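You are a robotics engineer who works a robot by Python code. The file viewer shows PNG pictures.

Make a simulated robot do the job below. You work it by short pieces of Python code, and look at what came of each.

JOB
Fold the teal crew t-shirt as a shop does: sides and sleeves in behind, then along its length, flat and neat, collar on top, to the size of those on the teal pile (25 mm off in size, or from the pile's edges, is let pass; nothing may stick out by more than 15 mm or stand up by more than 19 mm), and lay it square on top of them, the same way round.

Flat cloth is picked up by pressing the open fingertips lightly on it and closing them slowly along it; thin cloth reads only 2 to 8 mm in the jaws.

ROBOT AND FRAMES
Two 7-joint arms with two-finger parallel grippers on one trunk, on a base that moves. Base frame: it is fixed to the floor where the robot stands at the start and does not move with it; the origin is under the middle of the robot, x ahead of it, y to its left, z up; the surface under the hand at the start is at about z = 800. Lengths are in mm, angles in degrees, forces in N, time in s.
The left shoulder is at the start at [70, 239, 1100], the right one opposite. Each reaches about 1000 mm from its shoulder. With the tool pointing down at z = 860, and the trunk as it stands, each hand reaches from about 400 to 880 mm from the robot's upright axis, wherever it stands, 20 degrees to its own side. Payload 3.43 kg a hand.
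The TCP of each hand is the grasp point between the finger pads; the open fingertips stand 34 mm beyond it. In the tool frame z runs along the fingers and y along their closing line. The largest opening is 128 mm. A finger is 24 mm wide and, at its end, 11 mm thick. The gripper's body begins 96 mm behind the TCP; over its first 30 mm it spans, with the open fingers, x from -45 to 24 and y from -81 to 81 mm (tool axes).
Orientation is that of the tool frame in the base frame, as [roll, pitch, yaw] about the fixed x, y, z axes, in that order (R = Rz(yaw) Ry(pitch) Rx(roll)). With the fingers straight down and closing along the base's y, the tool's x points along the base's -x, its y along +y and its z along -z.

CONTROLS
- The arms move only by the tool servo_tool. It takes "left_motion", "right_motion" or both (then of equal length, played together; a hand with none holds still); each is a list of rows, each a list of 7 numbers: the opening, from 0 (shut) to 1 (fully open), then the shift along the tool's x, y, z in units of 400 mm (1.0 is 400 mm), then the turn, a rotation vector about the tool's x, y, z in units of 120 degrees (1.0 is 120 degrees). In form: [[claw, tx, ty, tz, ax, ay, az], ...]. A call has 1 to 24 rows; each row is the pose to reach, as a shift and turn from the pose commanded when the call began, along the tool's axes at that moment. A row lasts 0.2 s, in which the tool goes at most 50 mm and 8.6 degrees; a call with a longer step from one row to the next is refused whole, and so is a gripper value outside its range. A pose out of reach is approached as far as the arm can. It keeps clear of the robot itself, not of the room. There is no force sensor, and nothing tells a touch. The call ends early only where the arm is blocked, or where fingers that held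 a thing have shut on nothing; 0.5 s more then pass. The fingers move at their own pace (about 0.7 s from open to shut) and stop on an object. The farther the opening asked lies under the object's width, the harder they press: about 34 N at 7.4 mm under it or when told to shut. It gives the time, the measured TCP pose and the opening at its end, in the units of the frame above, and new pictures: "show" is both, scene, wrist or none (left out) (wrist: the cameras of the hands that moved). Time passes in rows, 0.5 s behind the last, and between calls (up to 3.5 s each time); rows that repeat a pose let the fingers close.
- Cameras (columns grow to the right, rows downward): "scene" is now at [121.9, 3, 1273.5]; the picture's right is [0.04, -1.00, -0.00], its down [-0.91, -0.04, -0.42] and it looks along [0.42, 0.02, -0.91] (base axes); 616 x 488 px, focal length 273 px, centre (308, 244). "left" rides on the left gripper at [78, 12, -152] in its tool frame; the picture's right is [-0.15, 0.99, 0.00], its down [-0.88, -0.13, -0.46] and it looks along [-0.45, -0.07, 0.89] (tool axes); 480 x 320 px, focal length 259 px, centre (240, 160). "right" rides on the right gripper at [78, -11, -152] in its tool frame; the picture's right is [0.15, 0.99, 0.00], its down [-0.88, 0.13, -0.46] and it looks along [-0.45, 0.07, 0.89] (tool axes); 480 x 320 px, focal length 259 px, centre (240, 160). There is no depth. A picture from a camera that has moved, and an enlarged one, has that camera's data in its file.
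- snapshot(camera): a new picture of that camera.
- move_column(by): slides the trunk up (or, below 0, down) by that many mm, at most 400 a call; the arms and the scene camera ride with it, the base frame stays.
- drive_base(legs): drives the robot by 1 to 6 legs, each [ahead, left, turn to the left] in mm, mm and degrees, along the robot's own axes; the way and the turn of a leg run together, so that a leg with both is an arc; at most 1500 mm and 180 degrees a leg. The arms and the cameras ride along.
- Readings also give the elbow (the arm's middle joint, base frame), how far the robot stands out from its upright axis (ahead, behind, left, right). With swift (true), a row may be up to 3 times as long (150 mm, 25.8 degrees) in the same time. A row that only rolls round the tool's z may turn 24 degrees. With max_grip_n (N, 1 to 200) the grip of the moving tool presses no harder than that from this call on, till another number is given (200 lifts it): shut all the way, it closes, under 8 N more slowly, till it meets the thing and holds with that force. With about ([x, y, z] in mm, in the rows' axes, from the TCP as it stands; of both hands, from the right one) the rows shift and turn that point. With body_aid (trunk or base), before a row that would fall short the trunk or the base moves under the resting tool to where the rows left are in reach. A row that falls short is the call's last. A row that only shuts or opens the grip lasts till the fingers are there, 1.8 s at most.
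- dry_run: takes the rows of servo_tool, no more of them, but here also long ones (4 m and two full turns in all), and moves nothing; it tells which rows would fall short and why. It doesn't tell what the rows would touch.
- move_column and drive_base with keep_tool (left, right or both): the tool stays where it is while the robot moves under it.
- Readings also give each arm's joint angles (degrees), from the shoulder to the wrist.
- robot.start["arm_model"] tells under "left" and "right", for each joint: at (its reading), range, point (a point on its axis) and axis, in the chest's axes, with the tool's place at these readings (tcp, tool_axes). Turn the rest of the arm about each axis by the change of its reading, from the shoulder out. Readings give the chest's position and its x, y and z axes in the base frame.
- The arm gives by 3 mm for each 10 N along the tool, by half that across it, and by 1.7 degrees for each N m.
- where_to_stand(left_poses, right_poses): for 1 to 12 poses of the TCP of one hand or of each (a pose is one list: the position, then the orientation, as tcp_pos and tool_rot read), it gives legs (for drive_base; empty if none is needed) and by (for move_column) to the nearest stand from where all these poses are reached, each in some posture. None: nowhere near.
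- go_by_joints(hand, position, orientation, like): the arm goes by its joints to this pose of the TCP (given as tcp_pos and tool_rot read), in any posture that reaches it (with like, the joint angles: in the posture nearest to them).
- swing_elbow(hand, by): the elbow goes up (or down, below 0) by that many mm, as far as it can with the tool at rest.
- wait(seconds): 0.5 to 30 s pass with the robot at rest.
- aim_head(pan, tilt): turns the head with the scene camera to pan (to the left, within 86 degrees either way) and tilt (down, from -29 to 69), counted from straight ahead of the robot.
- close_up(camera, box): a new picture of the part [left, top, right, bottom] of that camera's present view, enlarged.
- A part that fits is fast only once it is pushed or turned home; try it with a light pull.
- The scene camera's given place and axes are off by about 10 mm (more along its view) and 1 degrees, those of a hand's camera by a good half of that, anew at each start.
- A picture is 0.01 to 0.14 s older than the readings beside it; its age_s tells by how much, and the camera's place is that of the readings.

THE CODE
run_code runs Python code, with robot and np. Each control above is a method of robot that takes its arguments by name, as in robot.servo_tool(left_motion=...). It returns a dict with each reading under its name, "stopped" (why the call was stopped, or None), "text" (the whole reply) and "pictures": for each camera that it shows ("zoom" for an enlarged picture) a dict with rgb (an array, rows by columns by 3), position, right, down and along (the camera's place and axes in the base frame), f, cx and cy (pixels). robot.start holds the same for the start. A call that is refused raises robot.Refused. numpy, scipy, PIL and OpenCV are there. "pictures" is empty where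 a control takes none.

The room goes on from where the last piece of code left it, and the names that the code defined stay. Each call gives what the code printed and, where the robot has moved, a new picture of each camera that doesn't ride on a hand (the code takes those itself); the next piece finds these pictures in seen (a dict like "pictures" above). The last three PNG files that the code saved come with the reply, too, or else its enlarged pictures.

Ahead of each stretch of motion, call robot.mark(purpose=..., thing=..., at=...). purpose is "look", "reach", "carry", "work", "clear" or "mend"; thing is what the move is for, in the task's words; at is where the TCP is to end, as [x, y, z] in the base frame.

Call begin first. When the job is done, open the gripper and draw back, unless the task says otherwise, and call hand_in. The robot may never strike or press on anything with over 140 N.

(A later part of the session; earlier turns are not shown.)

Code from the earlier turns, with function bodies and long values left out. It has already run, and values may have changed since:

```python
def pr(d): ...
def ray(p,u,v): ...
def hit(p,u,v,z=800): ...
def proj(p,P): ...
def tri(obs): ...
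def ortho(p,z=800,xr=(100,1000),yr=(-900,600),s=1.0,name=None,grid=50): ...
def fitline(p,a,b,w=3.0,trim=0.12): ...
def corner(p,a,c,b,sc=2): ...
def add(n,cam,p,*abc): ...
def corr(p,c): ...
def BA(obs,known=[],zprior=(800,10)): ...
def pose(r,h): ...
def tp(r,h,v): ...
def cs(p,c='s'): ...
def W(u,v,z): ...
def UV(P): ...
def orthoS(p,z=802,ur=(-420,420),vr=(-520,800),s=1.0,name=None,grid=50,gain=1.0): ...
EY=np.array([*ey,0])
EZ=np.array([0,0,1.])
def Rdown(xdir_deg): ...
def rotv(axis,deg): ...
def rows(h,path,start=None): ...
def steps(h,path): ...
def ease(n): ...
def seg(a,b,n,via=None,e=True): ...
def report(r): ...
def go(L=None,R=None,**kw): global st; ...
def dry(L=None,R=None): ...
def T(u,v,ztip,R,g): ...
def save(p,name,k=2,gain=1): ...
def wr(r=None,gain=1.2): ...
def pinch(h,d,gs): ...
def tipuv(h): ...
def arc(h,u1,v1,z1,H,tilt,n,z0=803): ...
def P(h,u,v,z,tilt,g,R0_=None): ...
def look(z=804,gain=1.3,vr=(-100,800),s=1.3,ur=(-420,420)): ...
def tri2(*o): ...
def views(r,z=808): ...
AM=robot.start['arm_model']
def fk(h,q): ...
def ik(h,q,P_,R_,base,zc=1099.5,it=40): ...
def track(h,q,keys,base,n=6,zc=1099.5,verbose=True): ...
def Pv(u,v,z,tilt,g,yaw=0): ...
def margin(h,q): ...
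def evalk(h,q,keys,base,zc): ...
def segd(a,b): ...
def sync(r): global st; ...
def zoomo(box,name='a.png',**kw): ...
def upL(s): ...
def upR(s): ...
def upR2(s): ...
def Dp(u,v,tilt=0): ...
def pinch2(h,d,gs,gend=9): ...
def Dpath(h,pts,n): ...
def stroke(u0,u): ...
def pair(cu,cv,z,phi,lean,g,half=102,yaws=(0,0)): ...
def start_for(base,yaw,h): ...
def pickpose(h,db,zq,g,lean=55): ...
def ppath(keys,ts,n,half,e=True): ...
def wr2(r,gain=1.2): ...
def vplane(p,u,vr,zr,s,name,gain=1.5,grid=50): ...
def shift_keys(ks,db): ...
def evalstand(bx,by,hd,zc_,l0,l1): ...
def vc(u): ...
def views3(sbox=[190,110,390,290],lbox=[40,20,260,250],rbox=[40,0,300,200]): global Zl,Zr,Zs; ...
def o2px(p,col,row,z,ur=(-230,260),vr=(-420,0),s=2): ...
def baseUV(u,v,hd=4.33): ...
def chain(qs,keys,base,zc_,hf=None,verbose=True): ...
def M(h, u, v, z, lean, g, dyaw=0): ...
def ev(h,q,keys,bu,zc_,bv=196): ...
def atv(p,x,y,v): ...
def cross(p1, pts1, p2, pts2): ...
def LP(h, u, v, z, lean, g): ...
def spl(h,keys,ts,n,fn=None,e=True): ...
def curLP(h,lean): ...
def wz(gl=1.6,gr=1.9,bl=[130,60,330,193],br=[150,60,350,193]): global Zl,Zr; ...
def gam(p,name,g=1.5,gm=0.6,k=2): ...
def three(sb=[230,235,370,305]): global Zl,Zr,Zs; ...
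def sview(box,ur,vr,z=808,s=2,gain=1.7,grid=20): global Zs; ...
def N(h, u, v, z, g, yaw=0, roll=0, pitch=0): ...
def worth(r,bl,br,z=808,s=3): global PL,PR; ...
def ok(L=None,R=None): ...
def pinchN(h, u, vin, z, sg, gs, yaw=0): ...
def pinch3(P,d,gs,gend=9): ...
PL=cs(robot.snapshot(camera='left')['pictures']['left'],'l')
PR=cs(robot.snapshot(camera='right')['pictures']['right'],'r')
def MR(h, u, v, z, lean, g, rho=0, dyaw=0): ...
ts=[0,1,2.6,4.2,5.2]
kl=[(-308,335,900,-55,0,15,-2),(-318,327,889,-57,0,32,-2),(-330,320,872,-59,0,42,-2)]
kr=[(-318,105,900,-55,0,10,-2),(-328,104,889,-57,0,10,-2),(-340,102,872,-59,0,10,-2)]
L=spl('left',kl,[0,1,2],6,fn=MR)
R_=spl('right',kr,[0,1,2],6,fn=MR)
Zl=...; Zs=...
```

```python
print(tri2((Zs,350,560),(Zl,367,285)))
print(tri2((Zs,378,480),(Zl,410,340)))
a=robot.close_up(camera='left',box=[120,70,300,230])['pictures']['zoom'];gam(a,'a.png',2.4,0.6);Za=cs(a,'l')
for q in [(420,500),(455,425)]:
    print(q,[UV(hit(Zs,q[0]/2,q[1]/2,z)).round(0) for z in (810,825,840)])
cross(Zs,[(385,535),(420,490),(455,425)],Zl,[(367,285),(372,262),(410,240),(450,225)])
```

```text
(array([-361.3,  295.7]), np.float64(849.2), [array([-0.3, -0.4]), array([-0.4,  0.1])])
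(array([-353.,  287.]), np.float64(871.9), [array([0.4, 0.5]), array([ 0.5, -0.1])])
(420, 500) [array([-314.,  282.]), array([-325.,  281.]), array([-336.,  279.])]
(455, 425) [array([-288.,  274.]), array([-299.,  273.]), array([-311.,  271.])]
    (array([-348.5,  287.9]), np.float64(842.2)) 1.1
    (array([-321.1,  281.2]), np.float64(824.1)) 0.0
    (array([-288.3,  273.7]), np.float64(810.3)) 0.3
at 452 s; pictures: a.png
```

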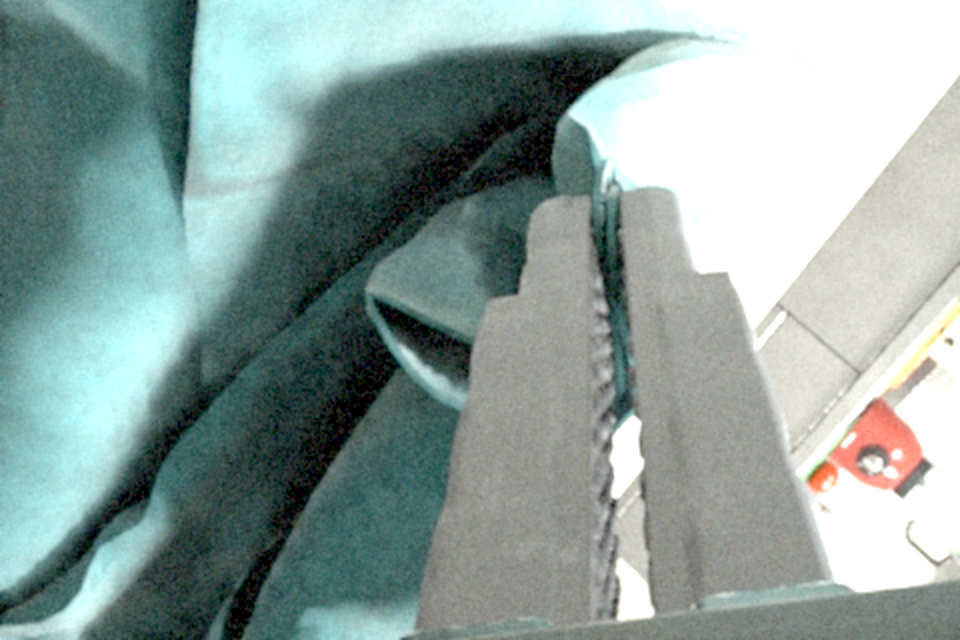

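```python
kl=[(-330,320,872,-59,0,42,-2),(-334,302,869,-59,0,42,-2),(-346,296,850,-61,0,42,-2),(-354,299,835,-62,0,38,-2),(-360,320,828,-62,0,20,-2),(-363,338,826,-62,0,3,-2)]
kr=[(-340,102,872,-59,0,10,-2),(-344,95,869,-59,0,10,-2),(-356,93,850,-61,0,10,-2),(-364,95,835,-62,0,9,-2),(-370,101,828,-62,0,6,-2),(-373,106,826,-62,0,2,-2)]
ts=[0,1,2,2.8,4,5.4]
L=spl('left',kl,ts,16,fn=MR);R_=spl('right',kr,ts,16,fn=MR)
if ok(L,R_):
    r=go(L,R_,show='wrist')
    gam(r['pictures']['left'],'a.png',2.0,0.7);gam(r['pictures']['right'],'b.png',2.0,0.7);Zl=cs(r['pictures']['left'],'l');Zr=cs(r['pictures']['right'],'r')
    z=robot.close_up(camera='scene',box=[230,175,380,300])['pictures']['zoom'];gam(z,'z.png',2.0,0.7);Zs=cs(z)
```

```text
[(np.float64(12.1), np.float64(7.6)), (np.float64(11.9), np.float64(1.2))]
every row is in reach
left tip uvz [-363.7  338.6] 826.1 err [-0.7  0.7  0.1] ang 0.2 grip 4.4 J [59.5, 32.7, -115.5, 131.5, -16.7, -100.7, 21.0]
right tip uvz [-373.8  106.1] 826.3 err [-0.7  0.1  0.4] ang 0.2 grip 4.4 J [60.8, 27.2, -117.5, 130.7, -13.4, -107.4, 23.7]
t 455.7 stopped None base [-393.6, -186.2, 3.5] chest [-391.7, -184.5, 1241.7]
at 456 s; pictures: scene, a.png, b.png, z.png
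```

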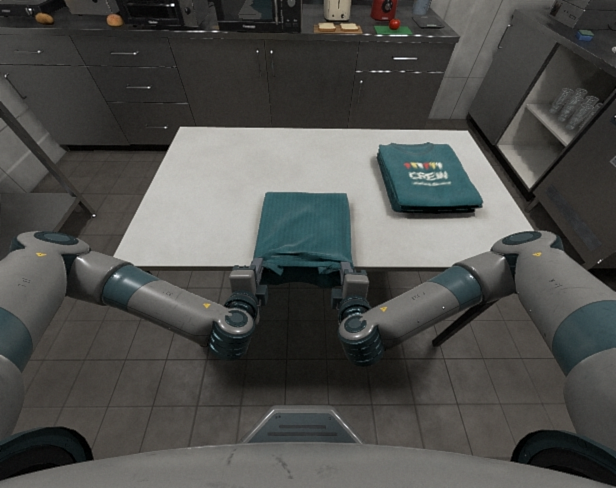

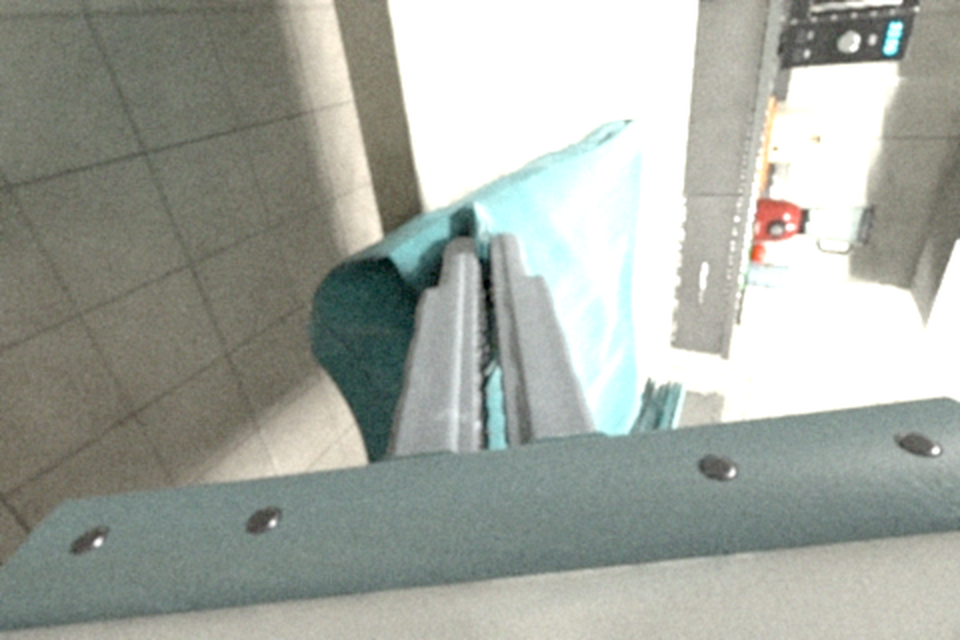

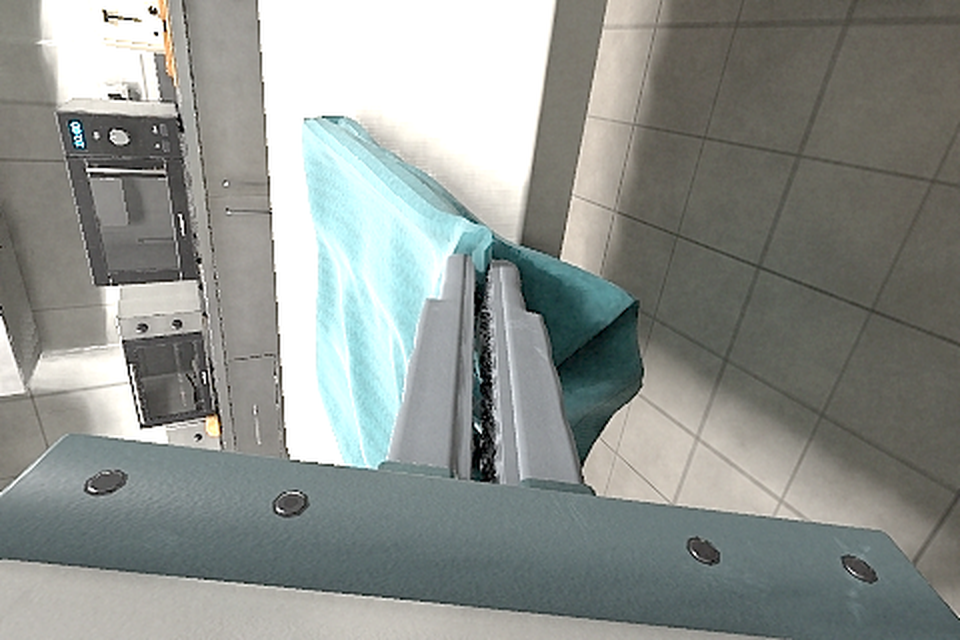

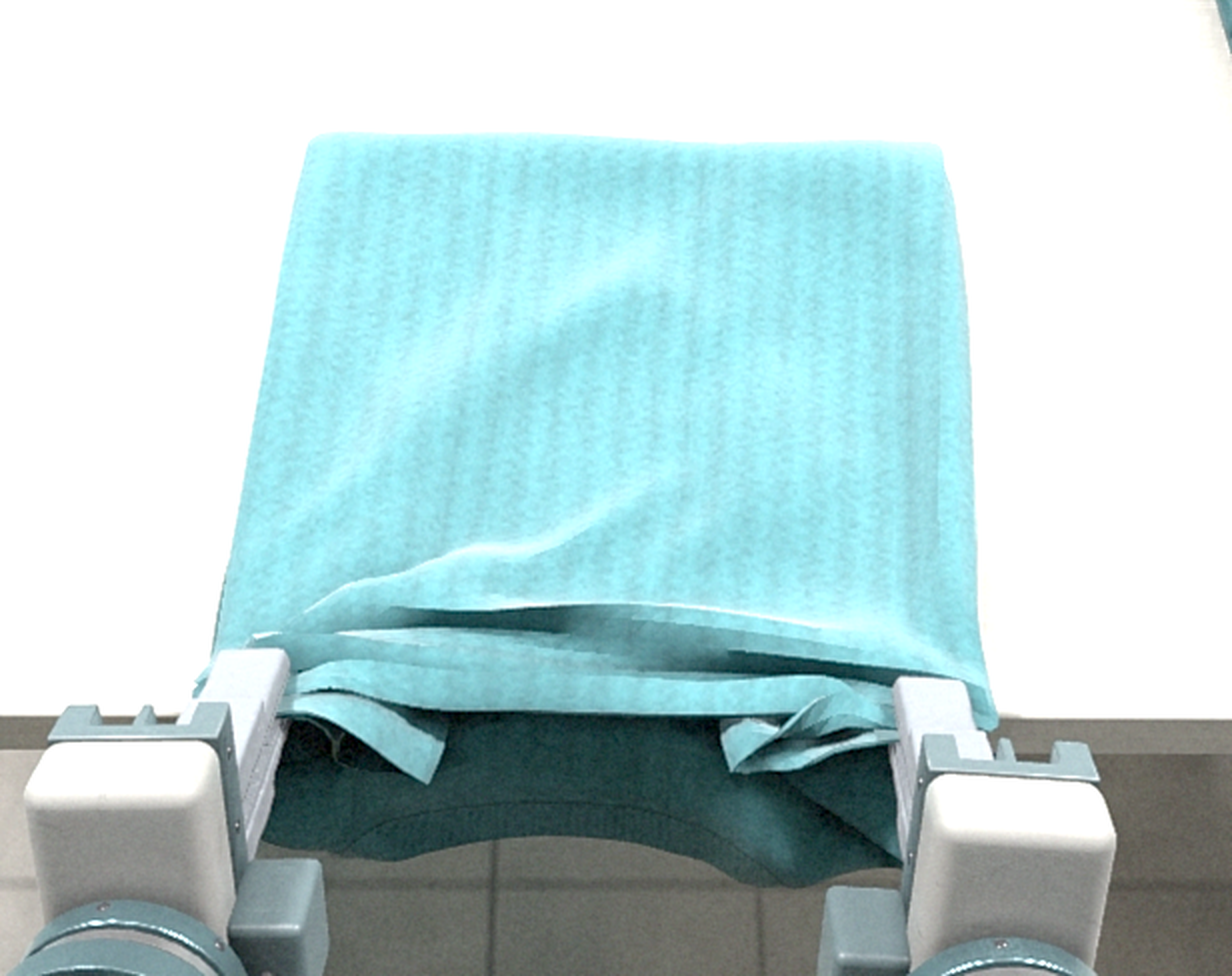

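```python
print('fold',[UV(hit(Zs,q[0]/2,q[1]/2,820)).round(0) for q in ((312,138),(620,138),(942,147))])
z=robot.close_up(camera='scene',box=[250,225,360,295])['pictures']['zoom'];gam(z,'z.png',1.7,0.8);Zs=cs(z)
a=robot.close_up(camera='left',box=[200,40,380,230])['pictures']['zoom'];gam(a,'a.png',1.1,0.9);Zl=cs(a,'l')
b=robot.close_up(camera='right',box=[120,40,340,240])['pictures']['zoom'];gam(b,'b.png',1.2,0.9);Zr=cs(b,'r')
```

```text
fold [array([-79., 344.]), array([-78., 212.]), array([-82.,  73.])]
at 456 s; pictures: z.png, a.png, b.png
```

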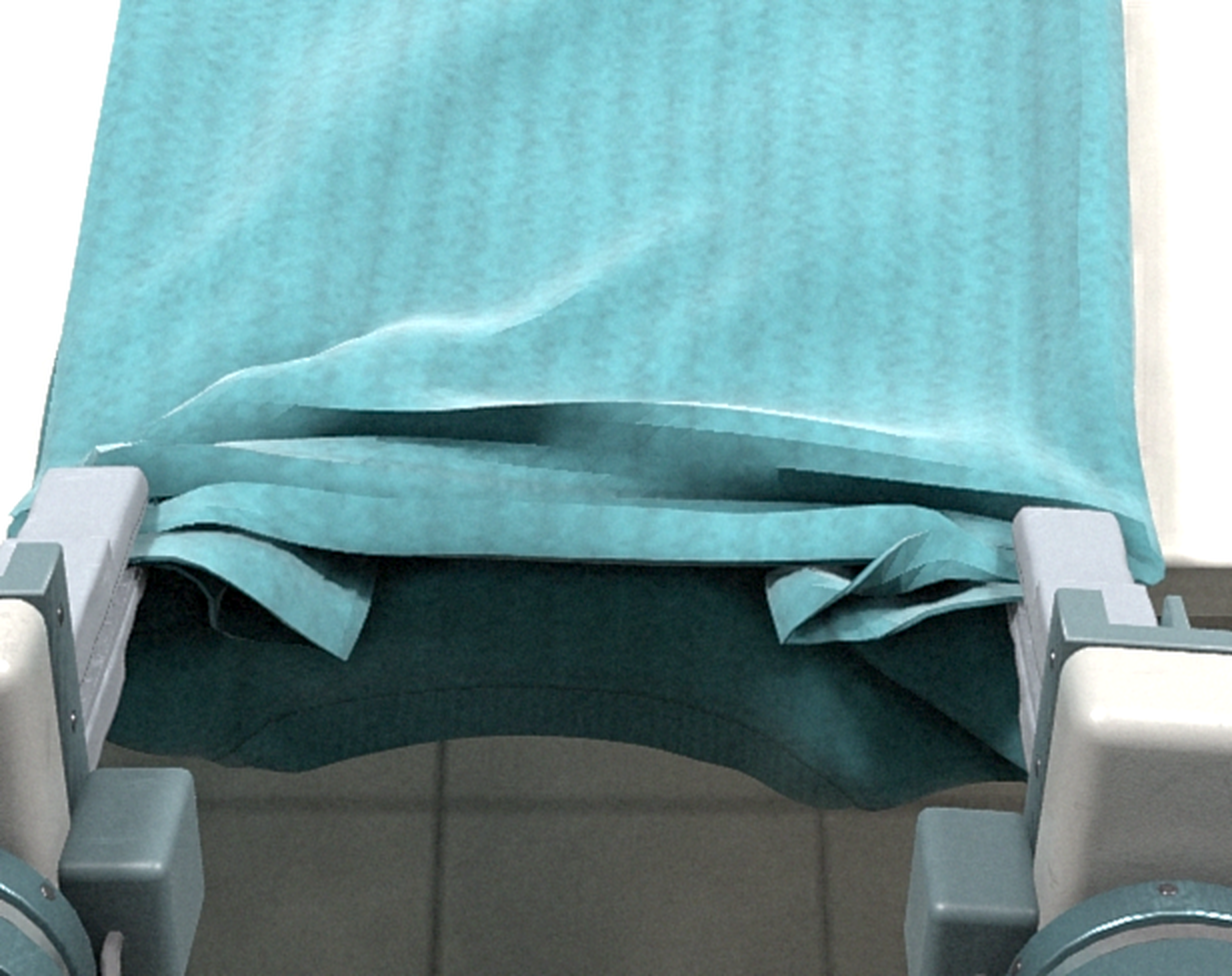

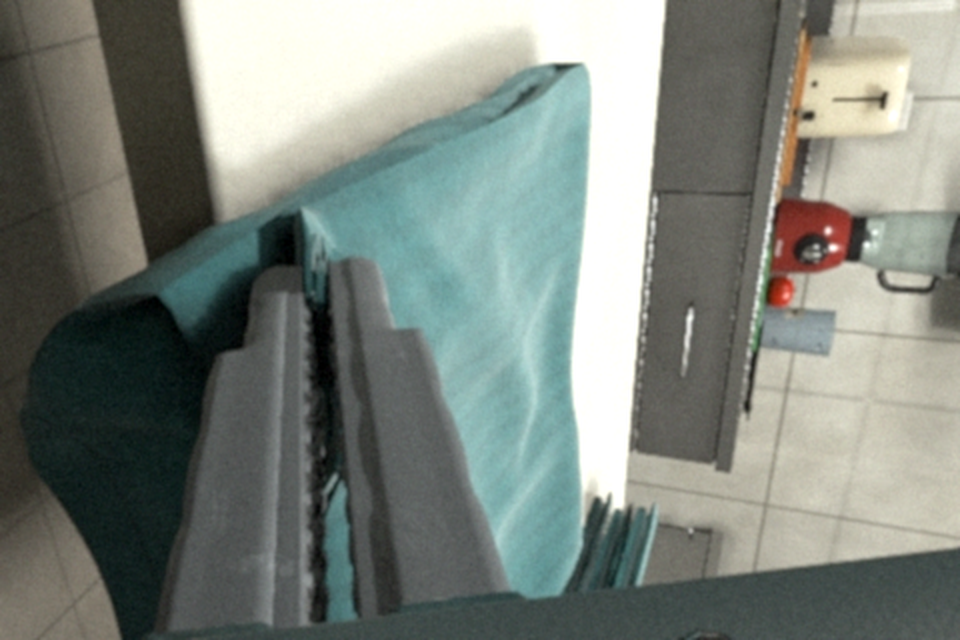

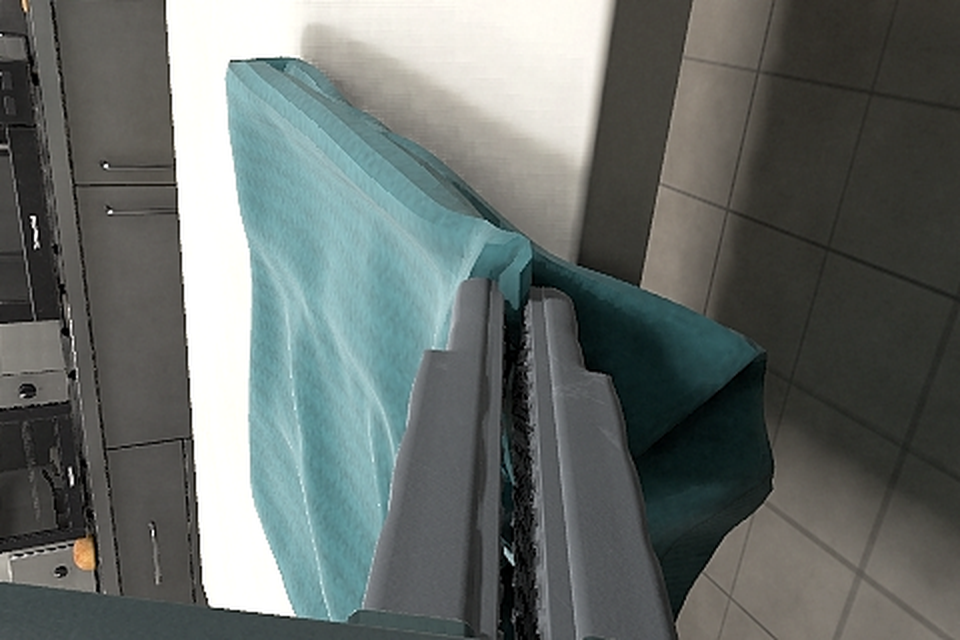

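```python
robot.mark(purpose='clear',thing='hem of the teal crew t-shirt',at=list(LP('left',-440,332,812,-62,80)[0]))
def LPd(h,u,v,z,lean,g,dyaw=-2):
    a=np.radians(-lean);return M(h,u+np.cos(a)*g/2,v,z+np.sin(a)*g/2,lean,g,dyaw)
def rel(h,u,v0,v1):
    P=[MR(h,u,v0,826,-62,0,0,-2)]
    P+=[LPd(h,u-1,v0,824,-62,g) for g in (12,24,34)]
    P+=spl(h,[(u-1,v0,824,-62,34),(u-35,v0,826,-62,50),(u-80,v1,815,-62,80)],[0,1,2],7,fn=LPd)
    return P
L=rel('left',-363,336.5,330);R_=rel('right',-373,107.5,117)
if ok(L,R_):
    r=go(L,R_,show='wrist')
    gam(r['pictures']['left'],'a.png',2.0,0.7);gam(r['pictures']['right'],'b.png',2.0,0.7);Zl=cs(r['pictures']['left'],'l');Zr=cs(r['pictures']['right'],'r')
    z=robot.close_up(camera='scene',box=[230,180,380,305])['pictures']['zoom'];gam(z,'z.png',1.8,0.7);Zs=cs(z)
```

```text
[(np.float64(13.6), np.float64(3.0)), (np.float64(13.7), np.float64(2.0))]
every row is in reach
left tip uvz [-424.8  330.8] 850.7 err [-0.7  0.9  0.3] ang 0.2 grip 80.3 J [53.4, 30.8, -114.0, 140.3, -22.5, -112.2, 12.1]
right tip uvz [-434.7  117. ] 850.7 err [-0.5  0.   0.5] ang 0.3 grip 80.7 J [45.6, 27.4, -105.5, 138.9, -25.2, -115.6, 4.7]
t 458.5 stopped None base [-393.6, -186.2, 3.5] chest [-392.3, -184.5, 1240.7]
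at 458 s; pictures: scene, a.png, b.png, z.png
```

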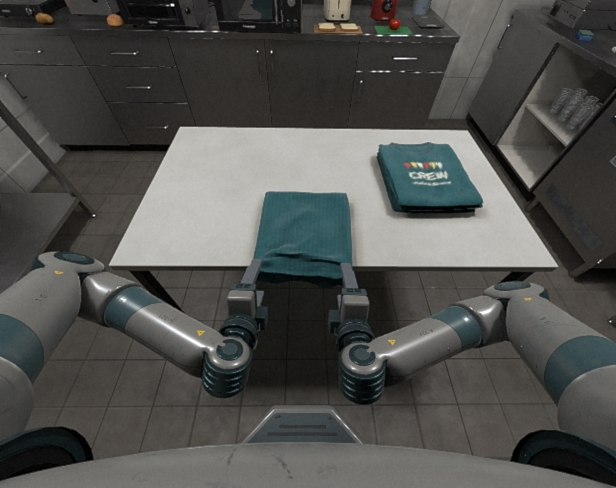

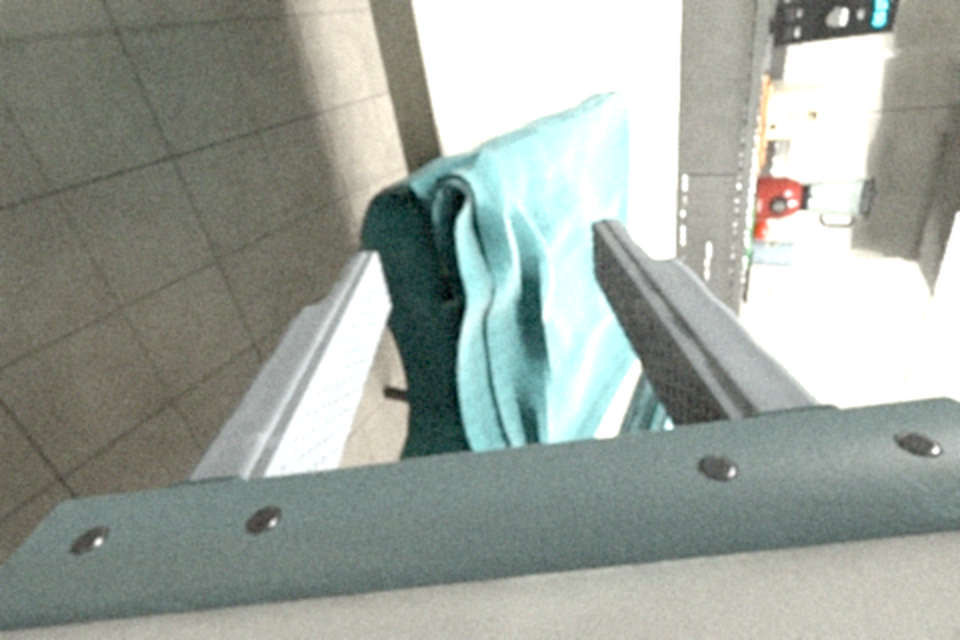

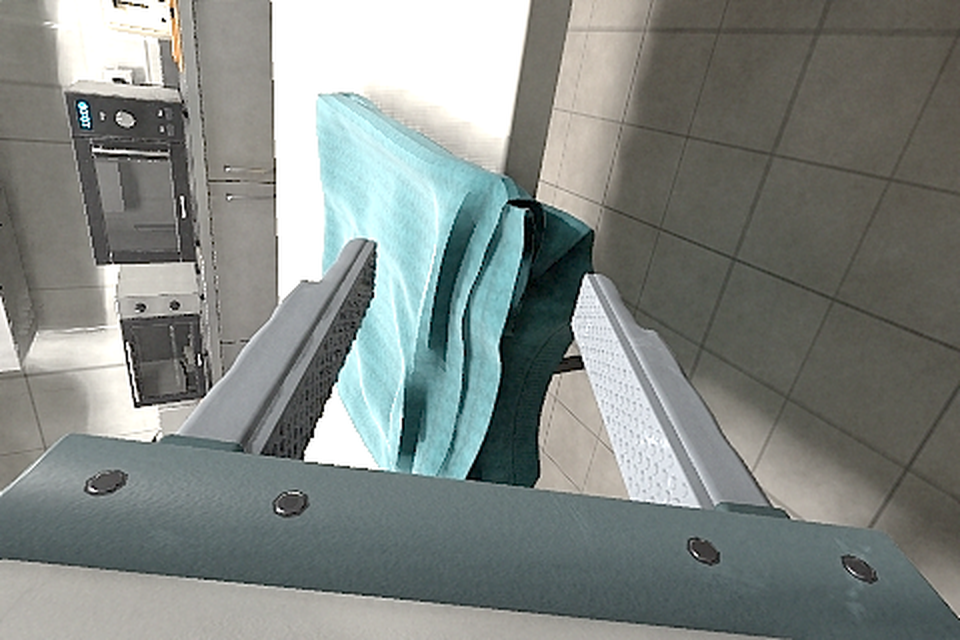

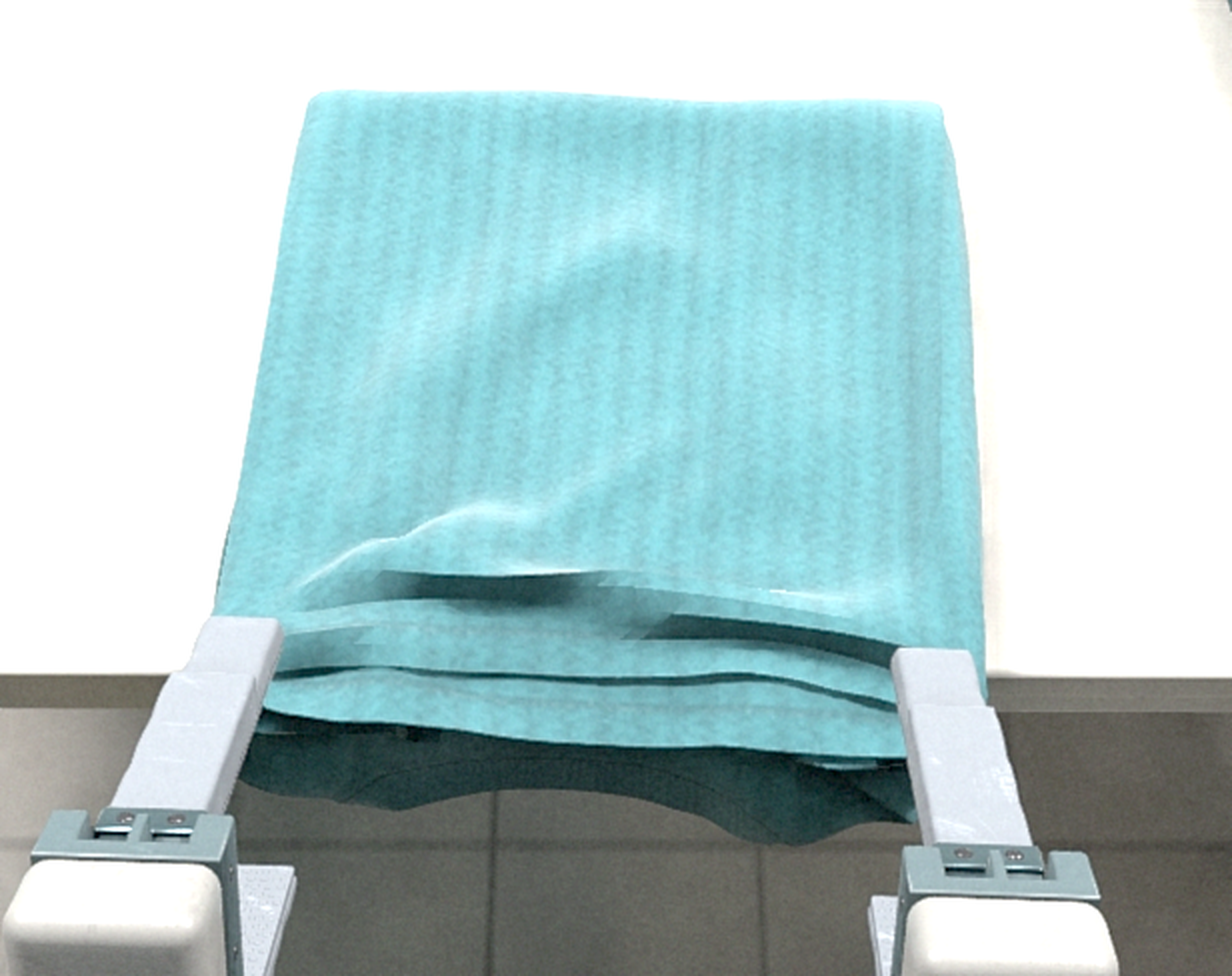

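```python
for n,q in [('neckL',(395,810)),('neckR',(795,845)),('hem2 L',(270,708)),('hem2 mid',(600,742)),('hem2 R',(895,757)),('hem1 L',(280,680)),('hem1 R',(890,708))]:
    print(n,[UV(hit(Zs,q[0]/2,q[1]/2,z)).round(0) for z in (760,780,800,820)])
Zs0=Zs
a=robot.close_up(camera='left',box=[150,60,290,240])['pictures']['zoom'];gam(a,'a.png',2.2,0.6);Zl=cs(a,'l')
b=robot.close_up(camera='right',box=[200,70,340,250])['pictures']['zoom'];gam(b,'b.png',2.2,0.6);Zr=cs(b,'r')
z=robot.close_up(camera='scene',box=[245,240,365,300])['pictures']['zoom'];gam(z,'z.png',2.4,0.6);Zs=cs(z)
```

```text
neckL [array([-392.,  293.]), array([-403.,  291.]), array([-414.,  289.]), array([-425.,  287.])]
neckR [array([-406.,  149.]), array([-417.,  151.]), array([-427.,  153.]), array([-438.,  155.])]
hem2 L [array([-349.,  343.]), array([-361.,  339.]), array([-374.,  336.]), array([-386.,  332.])]
hem2 mid [array([-363.,  219.]), array([-375.,  219.]), array([-387.,  219.]), array([-399.,  219.])]
hem2 R [array([-369.,  110.]), array([-381.,  113.]), array([-393.,  116.]), array([-405.,  119.])]
hem1 L [array([-336.,  340.]), array([-349.,  337.]), array([-362.,  333.]), array([-375.,  330.])]
hem1 R [array([-348.,  110.]), array([-360.,  113.]), array([-373.,  116.]), array([-385.,  119.])]
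at 458 s; pictures: a.png, b.png, z.png
```

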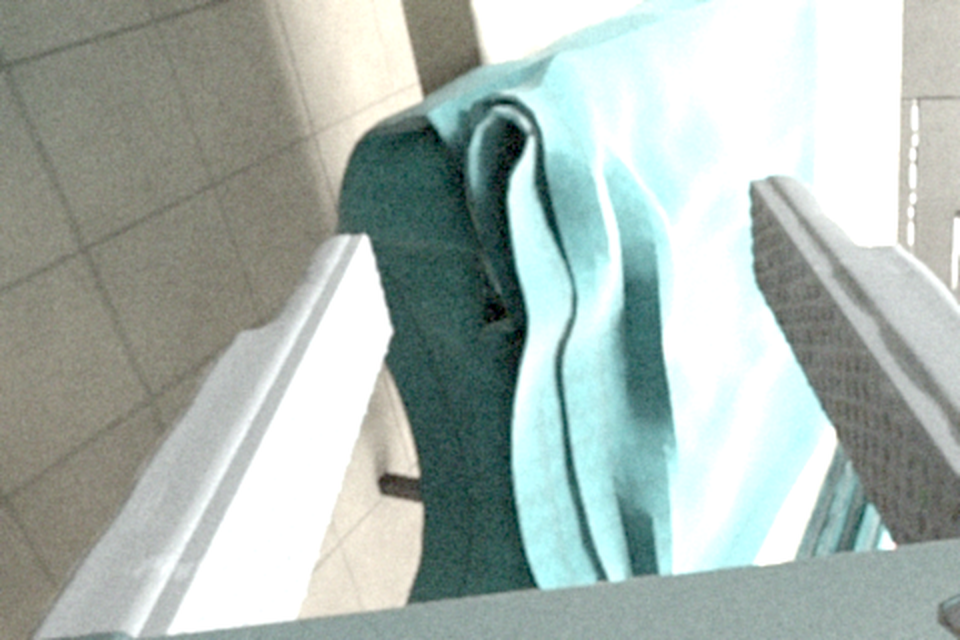

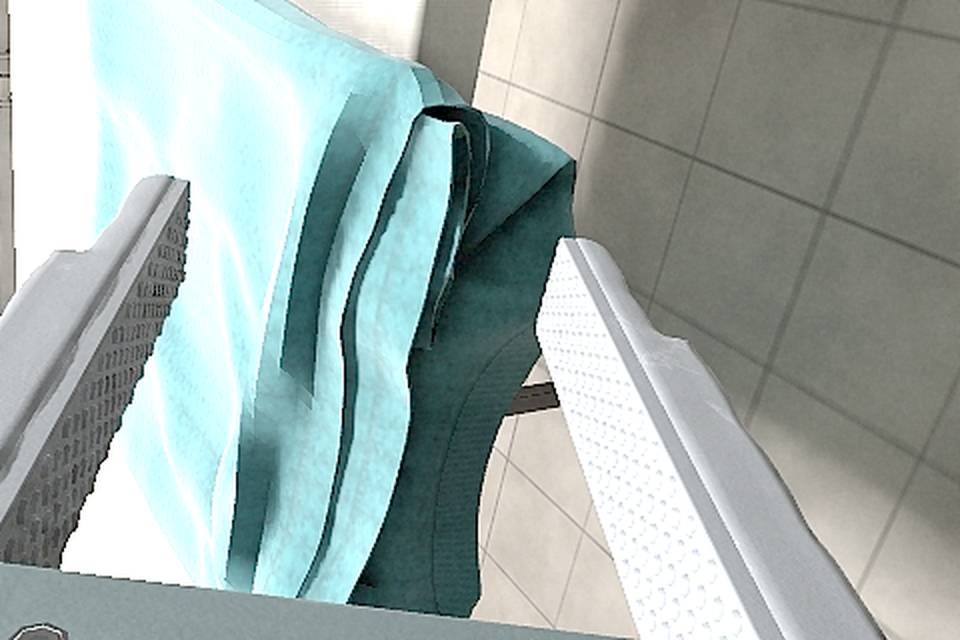

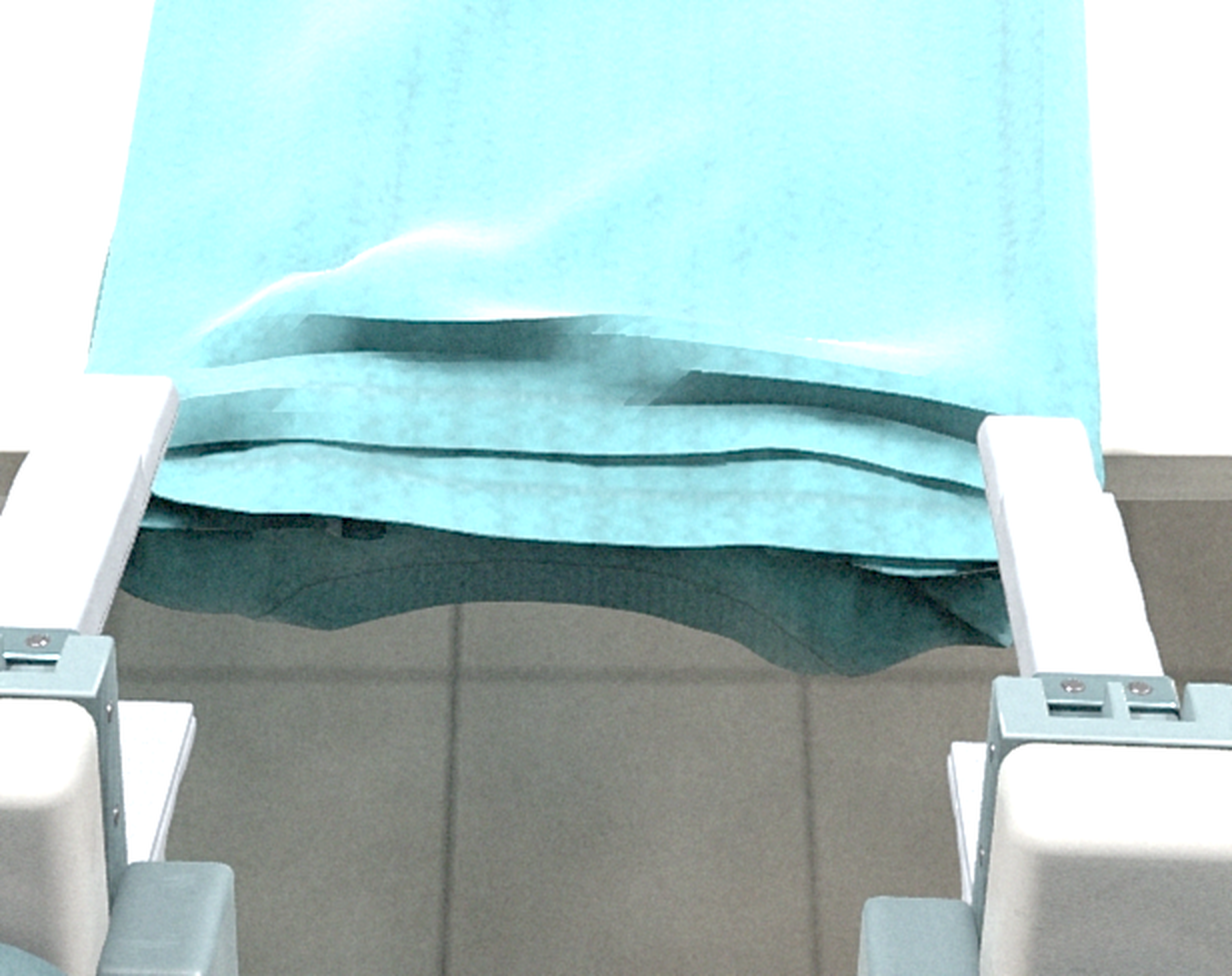

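```python
print('left');cross(Zl,[(400,120),(365,138),(345,180),(338,225),(388,370),(420,470)],Zs,[(60,540),(120,590),(200,610),(270,618),(330,630),(450,605),(530,600),(620,608)])
print('right');cross(Zr,[(575,160),(574,200),(573,232),(538,340),(490,450),(478,600)],Zs,[(1060,660),(1010,645),(950,645),(900,662),(850,677),(790,665),(700,620),(530,600),(330,630)])
print('hem L');cross(Zl,[(515,170),(520,280),(513,440)],Zs,[(150,490),(250,512),(380,522),(600,545)])
print('hem R');cross(Zr,[(452,130),(440,250),(408,400)],Zs,[(1060,562),(995,560),(850,555),(760,547),(600,545)])
for q in [(425,115),(480,62),(420,95)]: print(q,[atv(Zl,*q,v) for v in (345,353,360)])
for q in [(575,160),(418,62),(480,110)]: print(q,[atv(Zr,*q,v) for v in (85,92,100)])
```

```text
left
    (array([-391.7,  351.5]), np.float64(790.0)) 0.4
    (array([-388.5,  345.8]), np.float64(773.9)) 0.0
    (array([-384.5,  332. ]), np.float64(758.7)) 0.2
    (array([-380.9,  315.8]), np.float64(747.3)) 0.3
    (array([-377.1,  260.5]), np.float64(746.9)) 0.0
    (array([-378.8,  219.6]), np.float64(750.0)) 0.0
right
    (array([-398.9,  106.4]), np.float64(764.3)) 0.0
    (array([-395.2,  120.2]), np.float64(757.4)) 0.0
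    (array([-398.8,  129.3]), np.float64(758.1)) 0.0
    (array([-413.4,  157.2]), np.float64(775.6)) 0.0
    (array([-384.2,  218.6]), np.float64(758.3)) 0.3
    (array([-385.2,  291.4]), np.float64(747.6)) 0.3
hem L
    (array([-382.4,  334.7]), np.float64(816.3)) 0.4
    (array([-388.4,  305.2]), np.float64(815.0)) 0.0
    (array([-383.9,  244.7]), np.float64(797.3)) 0.5
hem R
    (array([-399.5,   97.6]), np.float64(810.1)) 0.0
    (array([-393.7,  134.7]), np.float64(802.6)) 0.4
    (array([-390.1,  187.5]), np.float64(801.9)) 0.4
(425, 115) [(array([-365.9,  345. ]), np.float64(778.5)), (array([-393.,  353.]), np.float64(799.2)), (array([-416.7,  360. ]), np.float64(817.4))]
(480, 62) [(array([-304.3,  345. ]), np.float64(760.1)), (array([-339.1,  353. ]), np.float64(783.2)), (array([-369.6,  360. ]), np.float64(803.4))]
(420, 95) [(array([-344.1,  345. ]), np.float64(761.6)), (array([-373.9,  353. ]), np.float64(784.5)), (array([-400.,  360.]), np.float64(804.5))]
(575, 160) [(array([-466.,   85.]), np.float64(826.9)), (array([-444.1,   92. ]), np.float64(806.5)), (array([-418.9,  100. ]), np.float64(783.0))]
(418, 62) [(array([-375.3,   85. ]), np.float64(808.5)), (array([-338.3,   92. ]), np.float64(784.9)), (array([-296.,  100.]), np.float64(758.0))]
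(480, 110) [(array([-428.2,   85. ]), np.float64(823.6)), (array([-400.,   92.]), np.float64(802.5)), (array([-367.7,  100. ]), np.float64(778.5))]
at 458 s; pictures: none, as the robot has not moved
```

```python
print(AM['left']['range'])
qL=r['left_joint angles'];qR=r['right_joint angles']
def K(u,v,z,lean,g):
    a=np.radians(-lean);return (u+np.cos(a)*g/2,v,z+np.sin(a)*g/2,lean,g)
for lean in (-70,-76):
 for zc_ in (1241,1300):
  for bu in (-903,-960,-1010):
    out=[]
    for h,q,v,du in (('left',qL,327,0),('right',qR,117,-10)):
        q,_,_=ev(h,q,[K(-443+du,v,815,-62,80)],bu,zc_,218)
        q3,w3,m3=ev(h,q,[K(-443+du,v,815,-62,80),K(-425+du,v,740,lean,110),K(-360+du,v,735,lean,110),K(-395+du,v,797,lean,90),K(-340+du,v,815,lean,50),K(-340+du,v,820,lean,0)],bu,zc_,218)
        q4,w4,m4=ev(h,q3,[(-340+du,v,820,lean,0),(-280,v,950,-50,0),(-150,v,1090,-30,0),(-150,v,1200,-20,0)],bu,zc_,218)
        out.append([float(x) for x in (w3,m3.min(),m3.argmin(),w4,m4.min(),m4.argmin())])
    print(lean,zc_,bu,out)
```

```text
[[-66.0, 170.0], [-23.0, 147.0], [-147.0, 147.0], [2.0, 144.0], [-164.0, 164.0], [-115.0, 115.0], [-172.0, 172.0]]
-70 1241 -903 [[0.1, 2.0, 5.0, 0.2, 6.0, 5.0], [0.3, 0.0, 5.0, 0.3, 4.0, 2.0]]
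-70 1241 -960 [[0.3, 7.0, 5.0, 0.1, 16.0, 2.0], [0.3, 5.0, 5.0, 0.2, 8.0, 2.0]]
-70 1241 -1010 [[0.3, 14.0, 2.0, 0.2, 16.0, 2.0], [0.3, 14.0, 2.0, 0.2, 15.0, 2.0]]
-70 1300 -903 [[0.3, 4.0, 5.0, 0.2, 10.0, 5.0], [0.3, 0.0, 5.0, 0.2, 1.0, 2.0]]
-70 1300 -960 [[0.3, 10.0, 5.0, 0.1, 12.0, 2.0], [0.3, 3.0, 2.0, 0.2, 3.0, 2.0]]
-70 1300 -1010 [[0.3, 11.0, 2.0, 0.1, 12.0, 2.0], [0.3, 5.0, 2.0, 0.3, 5.0, 2.0]]
-76 1241 -903 [[0.1, 2.0, 5.0, 0.2, 4.0, 5.0], [0.3, 0.0, 5.0, 0.3, 1.0, 5.0]]
-76 1241 -960 [[0.3, 5.0, 5.0, 0.3, 12.0, 2.0], [0.3, 2.0, 5.0, 0.2, 3.0, 2.0]]
-76 1241 -1010 [[0.3, 11.0, 5.0, 0.1, 13.0, 2.0], [0.3, 10.0, 5.0, 0.2, 13.0, 2.0]]
-76 1300 -903 [[0.0, 3.0, 5.0, 0.2, 7.0, 5.0], [0.3, 0.0, 5.0, 0.2, 1.0, 2.0]]
-76 1300 -960 [[0.3, 8.0, 5.0, 0.2, 10.0, 2.0], [0.3, 2.0, 2.0, 0.2, 2.0, 2.0]]
-76 1300 -1010 [[0.3, 10.0, 2.0, 0.1, 11.0, 2.0], [0.3, 4.0, 2.0, 0.3, 5.0, 2.0]]
at 458 s; pictures: none, as the robot has not moved
```

```python
robot.mark(purpose='reach',thing='collar end of the folded teal crew t-shirt',at=list(LP('left',-340,327,815,-75,20)[0]))
r=robot.drive_base(legs=[[-100,0,0]]);print(r['stopped']);sync(r);report(r);print(UV(np.array([*r['robot x, y, heading'][:2],0])))
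cl=curLP('left',-62);cr=curLP('right',-62);print(cl,cr)
L=spl('left',[cl,(-470,328,760,-72,104),(-415,327,735,-75,110),(-360,327,733,-75,110)],[0,1.5,2.6,3.8],11,fn=LPd)
R_=spl('right',[cr,(-480,117,765,-72,104),(-427,117,741,-75,110),(-372,117,739,-75,110)],[0,1.5,2.6,3.8],11,fn=LPd)
if ok(L,R_):
    r=go(L,R_)
    a=robot.close_up(camera='left',box=[110,40,350,230])['pictures']['zoom'];gam(a,'a.png',2.2,0.6);Zl=cs(a,'l')
    b=robot.close_up(camera='right',box=[130,50,370,240])['pictures']['zoom'];gam(b,'b.png',2.2,0.6);Zr=cs(b,'r')
    z=robot.close_up(camera='scene',box=[240,160,380,275])['pictures']['zoom'];gam(z,'z.png',2.0,0.7);Zs=cs(z)
```

```text
None
left tip uvz [-527.2  332.4] 850.0 err [0. 0. 0.] ang 0.0 grip 80.3 J [53.3, 30.8, -114.1, 140.2, -22.6, -112.1, 12.1]
right tip uvz [-537.1  118.7] 850.3 err [0. 0. 0.] ang 0.0 grip 80.7 J [45.5, 27.4, -105.5, 138.8, -25.3, -115.5, 4.8]
t 460.3 stopped None base [-499.4, -190.6, 3.7] chest [-494.3, -191.0, 1240.6]
[-1008.48540796   222.05511957]
(np.float64(-545.9347837825634), np.float64(332.3796245418001), np.float64(814.6725795275944), -62, np.float64(80.0)) (np.float64(-555.8773957567973), np.float64(118.74843509131156), np.float64(815.015394751112), -62, np.float64(80.0))
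[(np.float64(25.7), np.float64(2.6)), (np.float64(24.6), np.float64(2.6))]
every row is in reach
left tip uvz [-345.8  327. ] 786.5 err [ 0.  -0.1  0.5] ang 0.2 grip 108.4 J [53.5, 29.6, -108.0, 106.1, -30.0, -84.0, 20.4]
right tip uvz [-358.1  117.4] 792.4 err [-0.4  0.4  0.3] ang 0.0 grip 108.4 J [44.3, 28.1, -95.7, 106.7, -33.4, -84.6, 10.9]
t 463.0 stopped None base [-499.3, -190.6, 3.7] chest [-493.8, -191.1, 1240.6]
at 463 s; pictures: scene, a.png, b.png, z.png
```

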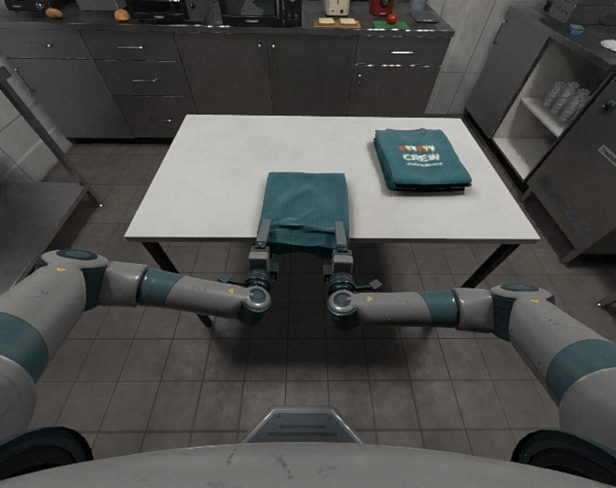

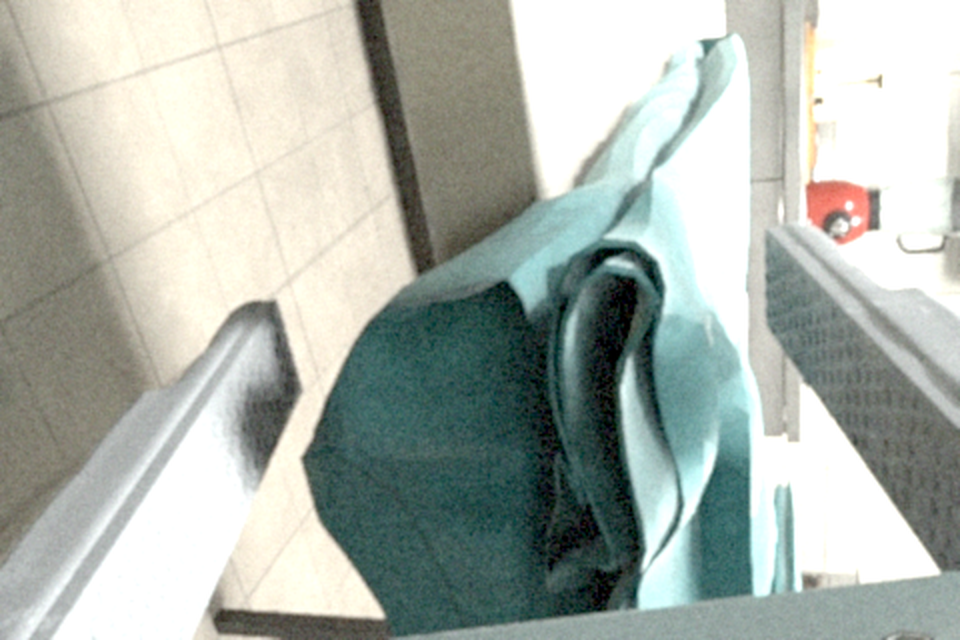

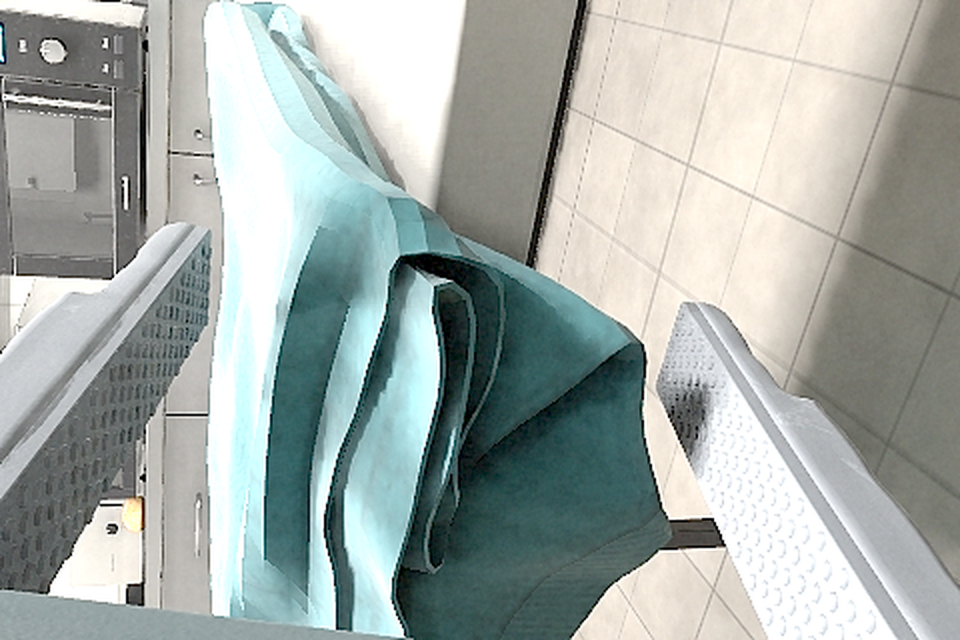

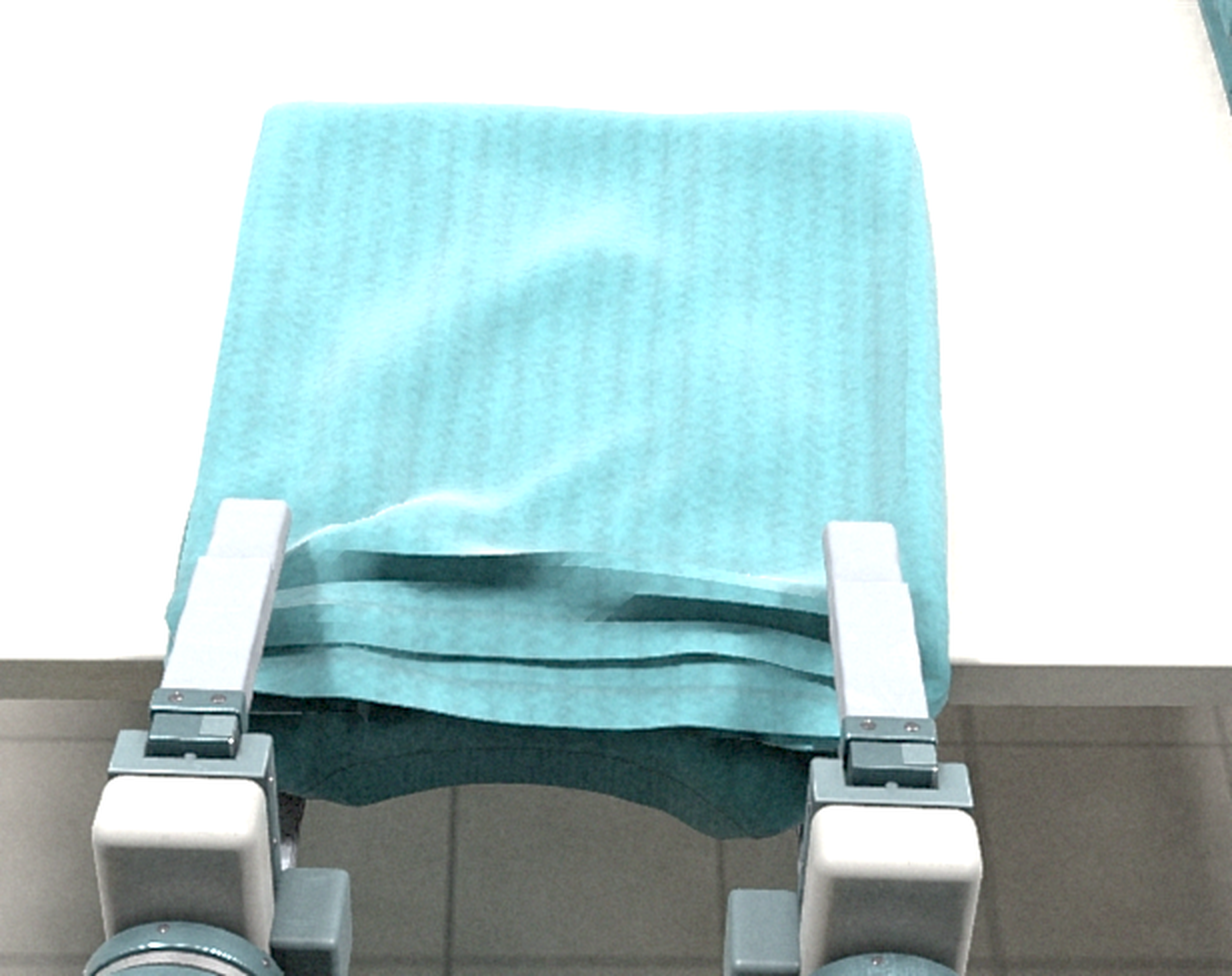

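```python
ts=[0,0.8,2,3.2,4.2]
L=spl('left',[(-360,327,733,-75,110),(-362,327,745,-75,104),(-378,327,760,-76,92),(-390,327,780,-77,76),(-393,327,799,-78,62)],ts,10,fn=LPd)
R_=spl('right',[(-372,117,739,-75,110),(-374,117,750,-75,104),(-387,117,764,-76,92),(-397,117,782,-77,76),(-400,117,799,-78,62)],ts,10,fn=LPd)
if ok(L,R_):
    r=go(L,R_)
    a=robot.close_up(camera='left',box=[130,40,350,230])['pictures']['zoom'];gam(a,'a.png',1.8,0.7);Zl=cs(a,'l')
    b=robot.close_up(camera='right',box=[130,50,350,240])['pictures']['zoom'];gam(b,'b.png',1.8,0.7);Zr=cs(b,'r')
    z=robot.close_up(camera='scene',box=[240,160,380,275])['pictures']['zoom'];gam(z,'z.png',2.0,0.7);Zs=cs(z)
```

```text
[(np.float64(10.3), np.float64(0.6)), (np.float64(8.7), np.float64(0.6))]
every row is in reach
left tip uvz [-387.   327.1] 829.4 err [-0.4  0.1  0.1] ang 0.2 grip 61.8 J [53.3, 31.3, -109.2, 115.8, -33.9, -92.2, 16.9]
right tip uvz [-393.9  117.5] 829.6 err [-0.4  0.4  0.2] ang 0.3 grip 62.5 J [43.8, 29.5, -97.3, 114.7, -37.8, -91.2, 8.4]
t 465.8 stopped None base [-499.3, -190.6, 3.7] chest [-494.1, -191.0, 1240.5]
at 466 s; pictures: scene, a.png, b.png, z.png
```

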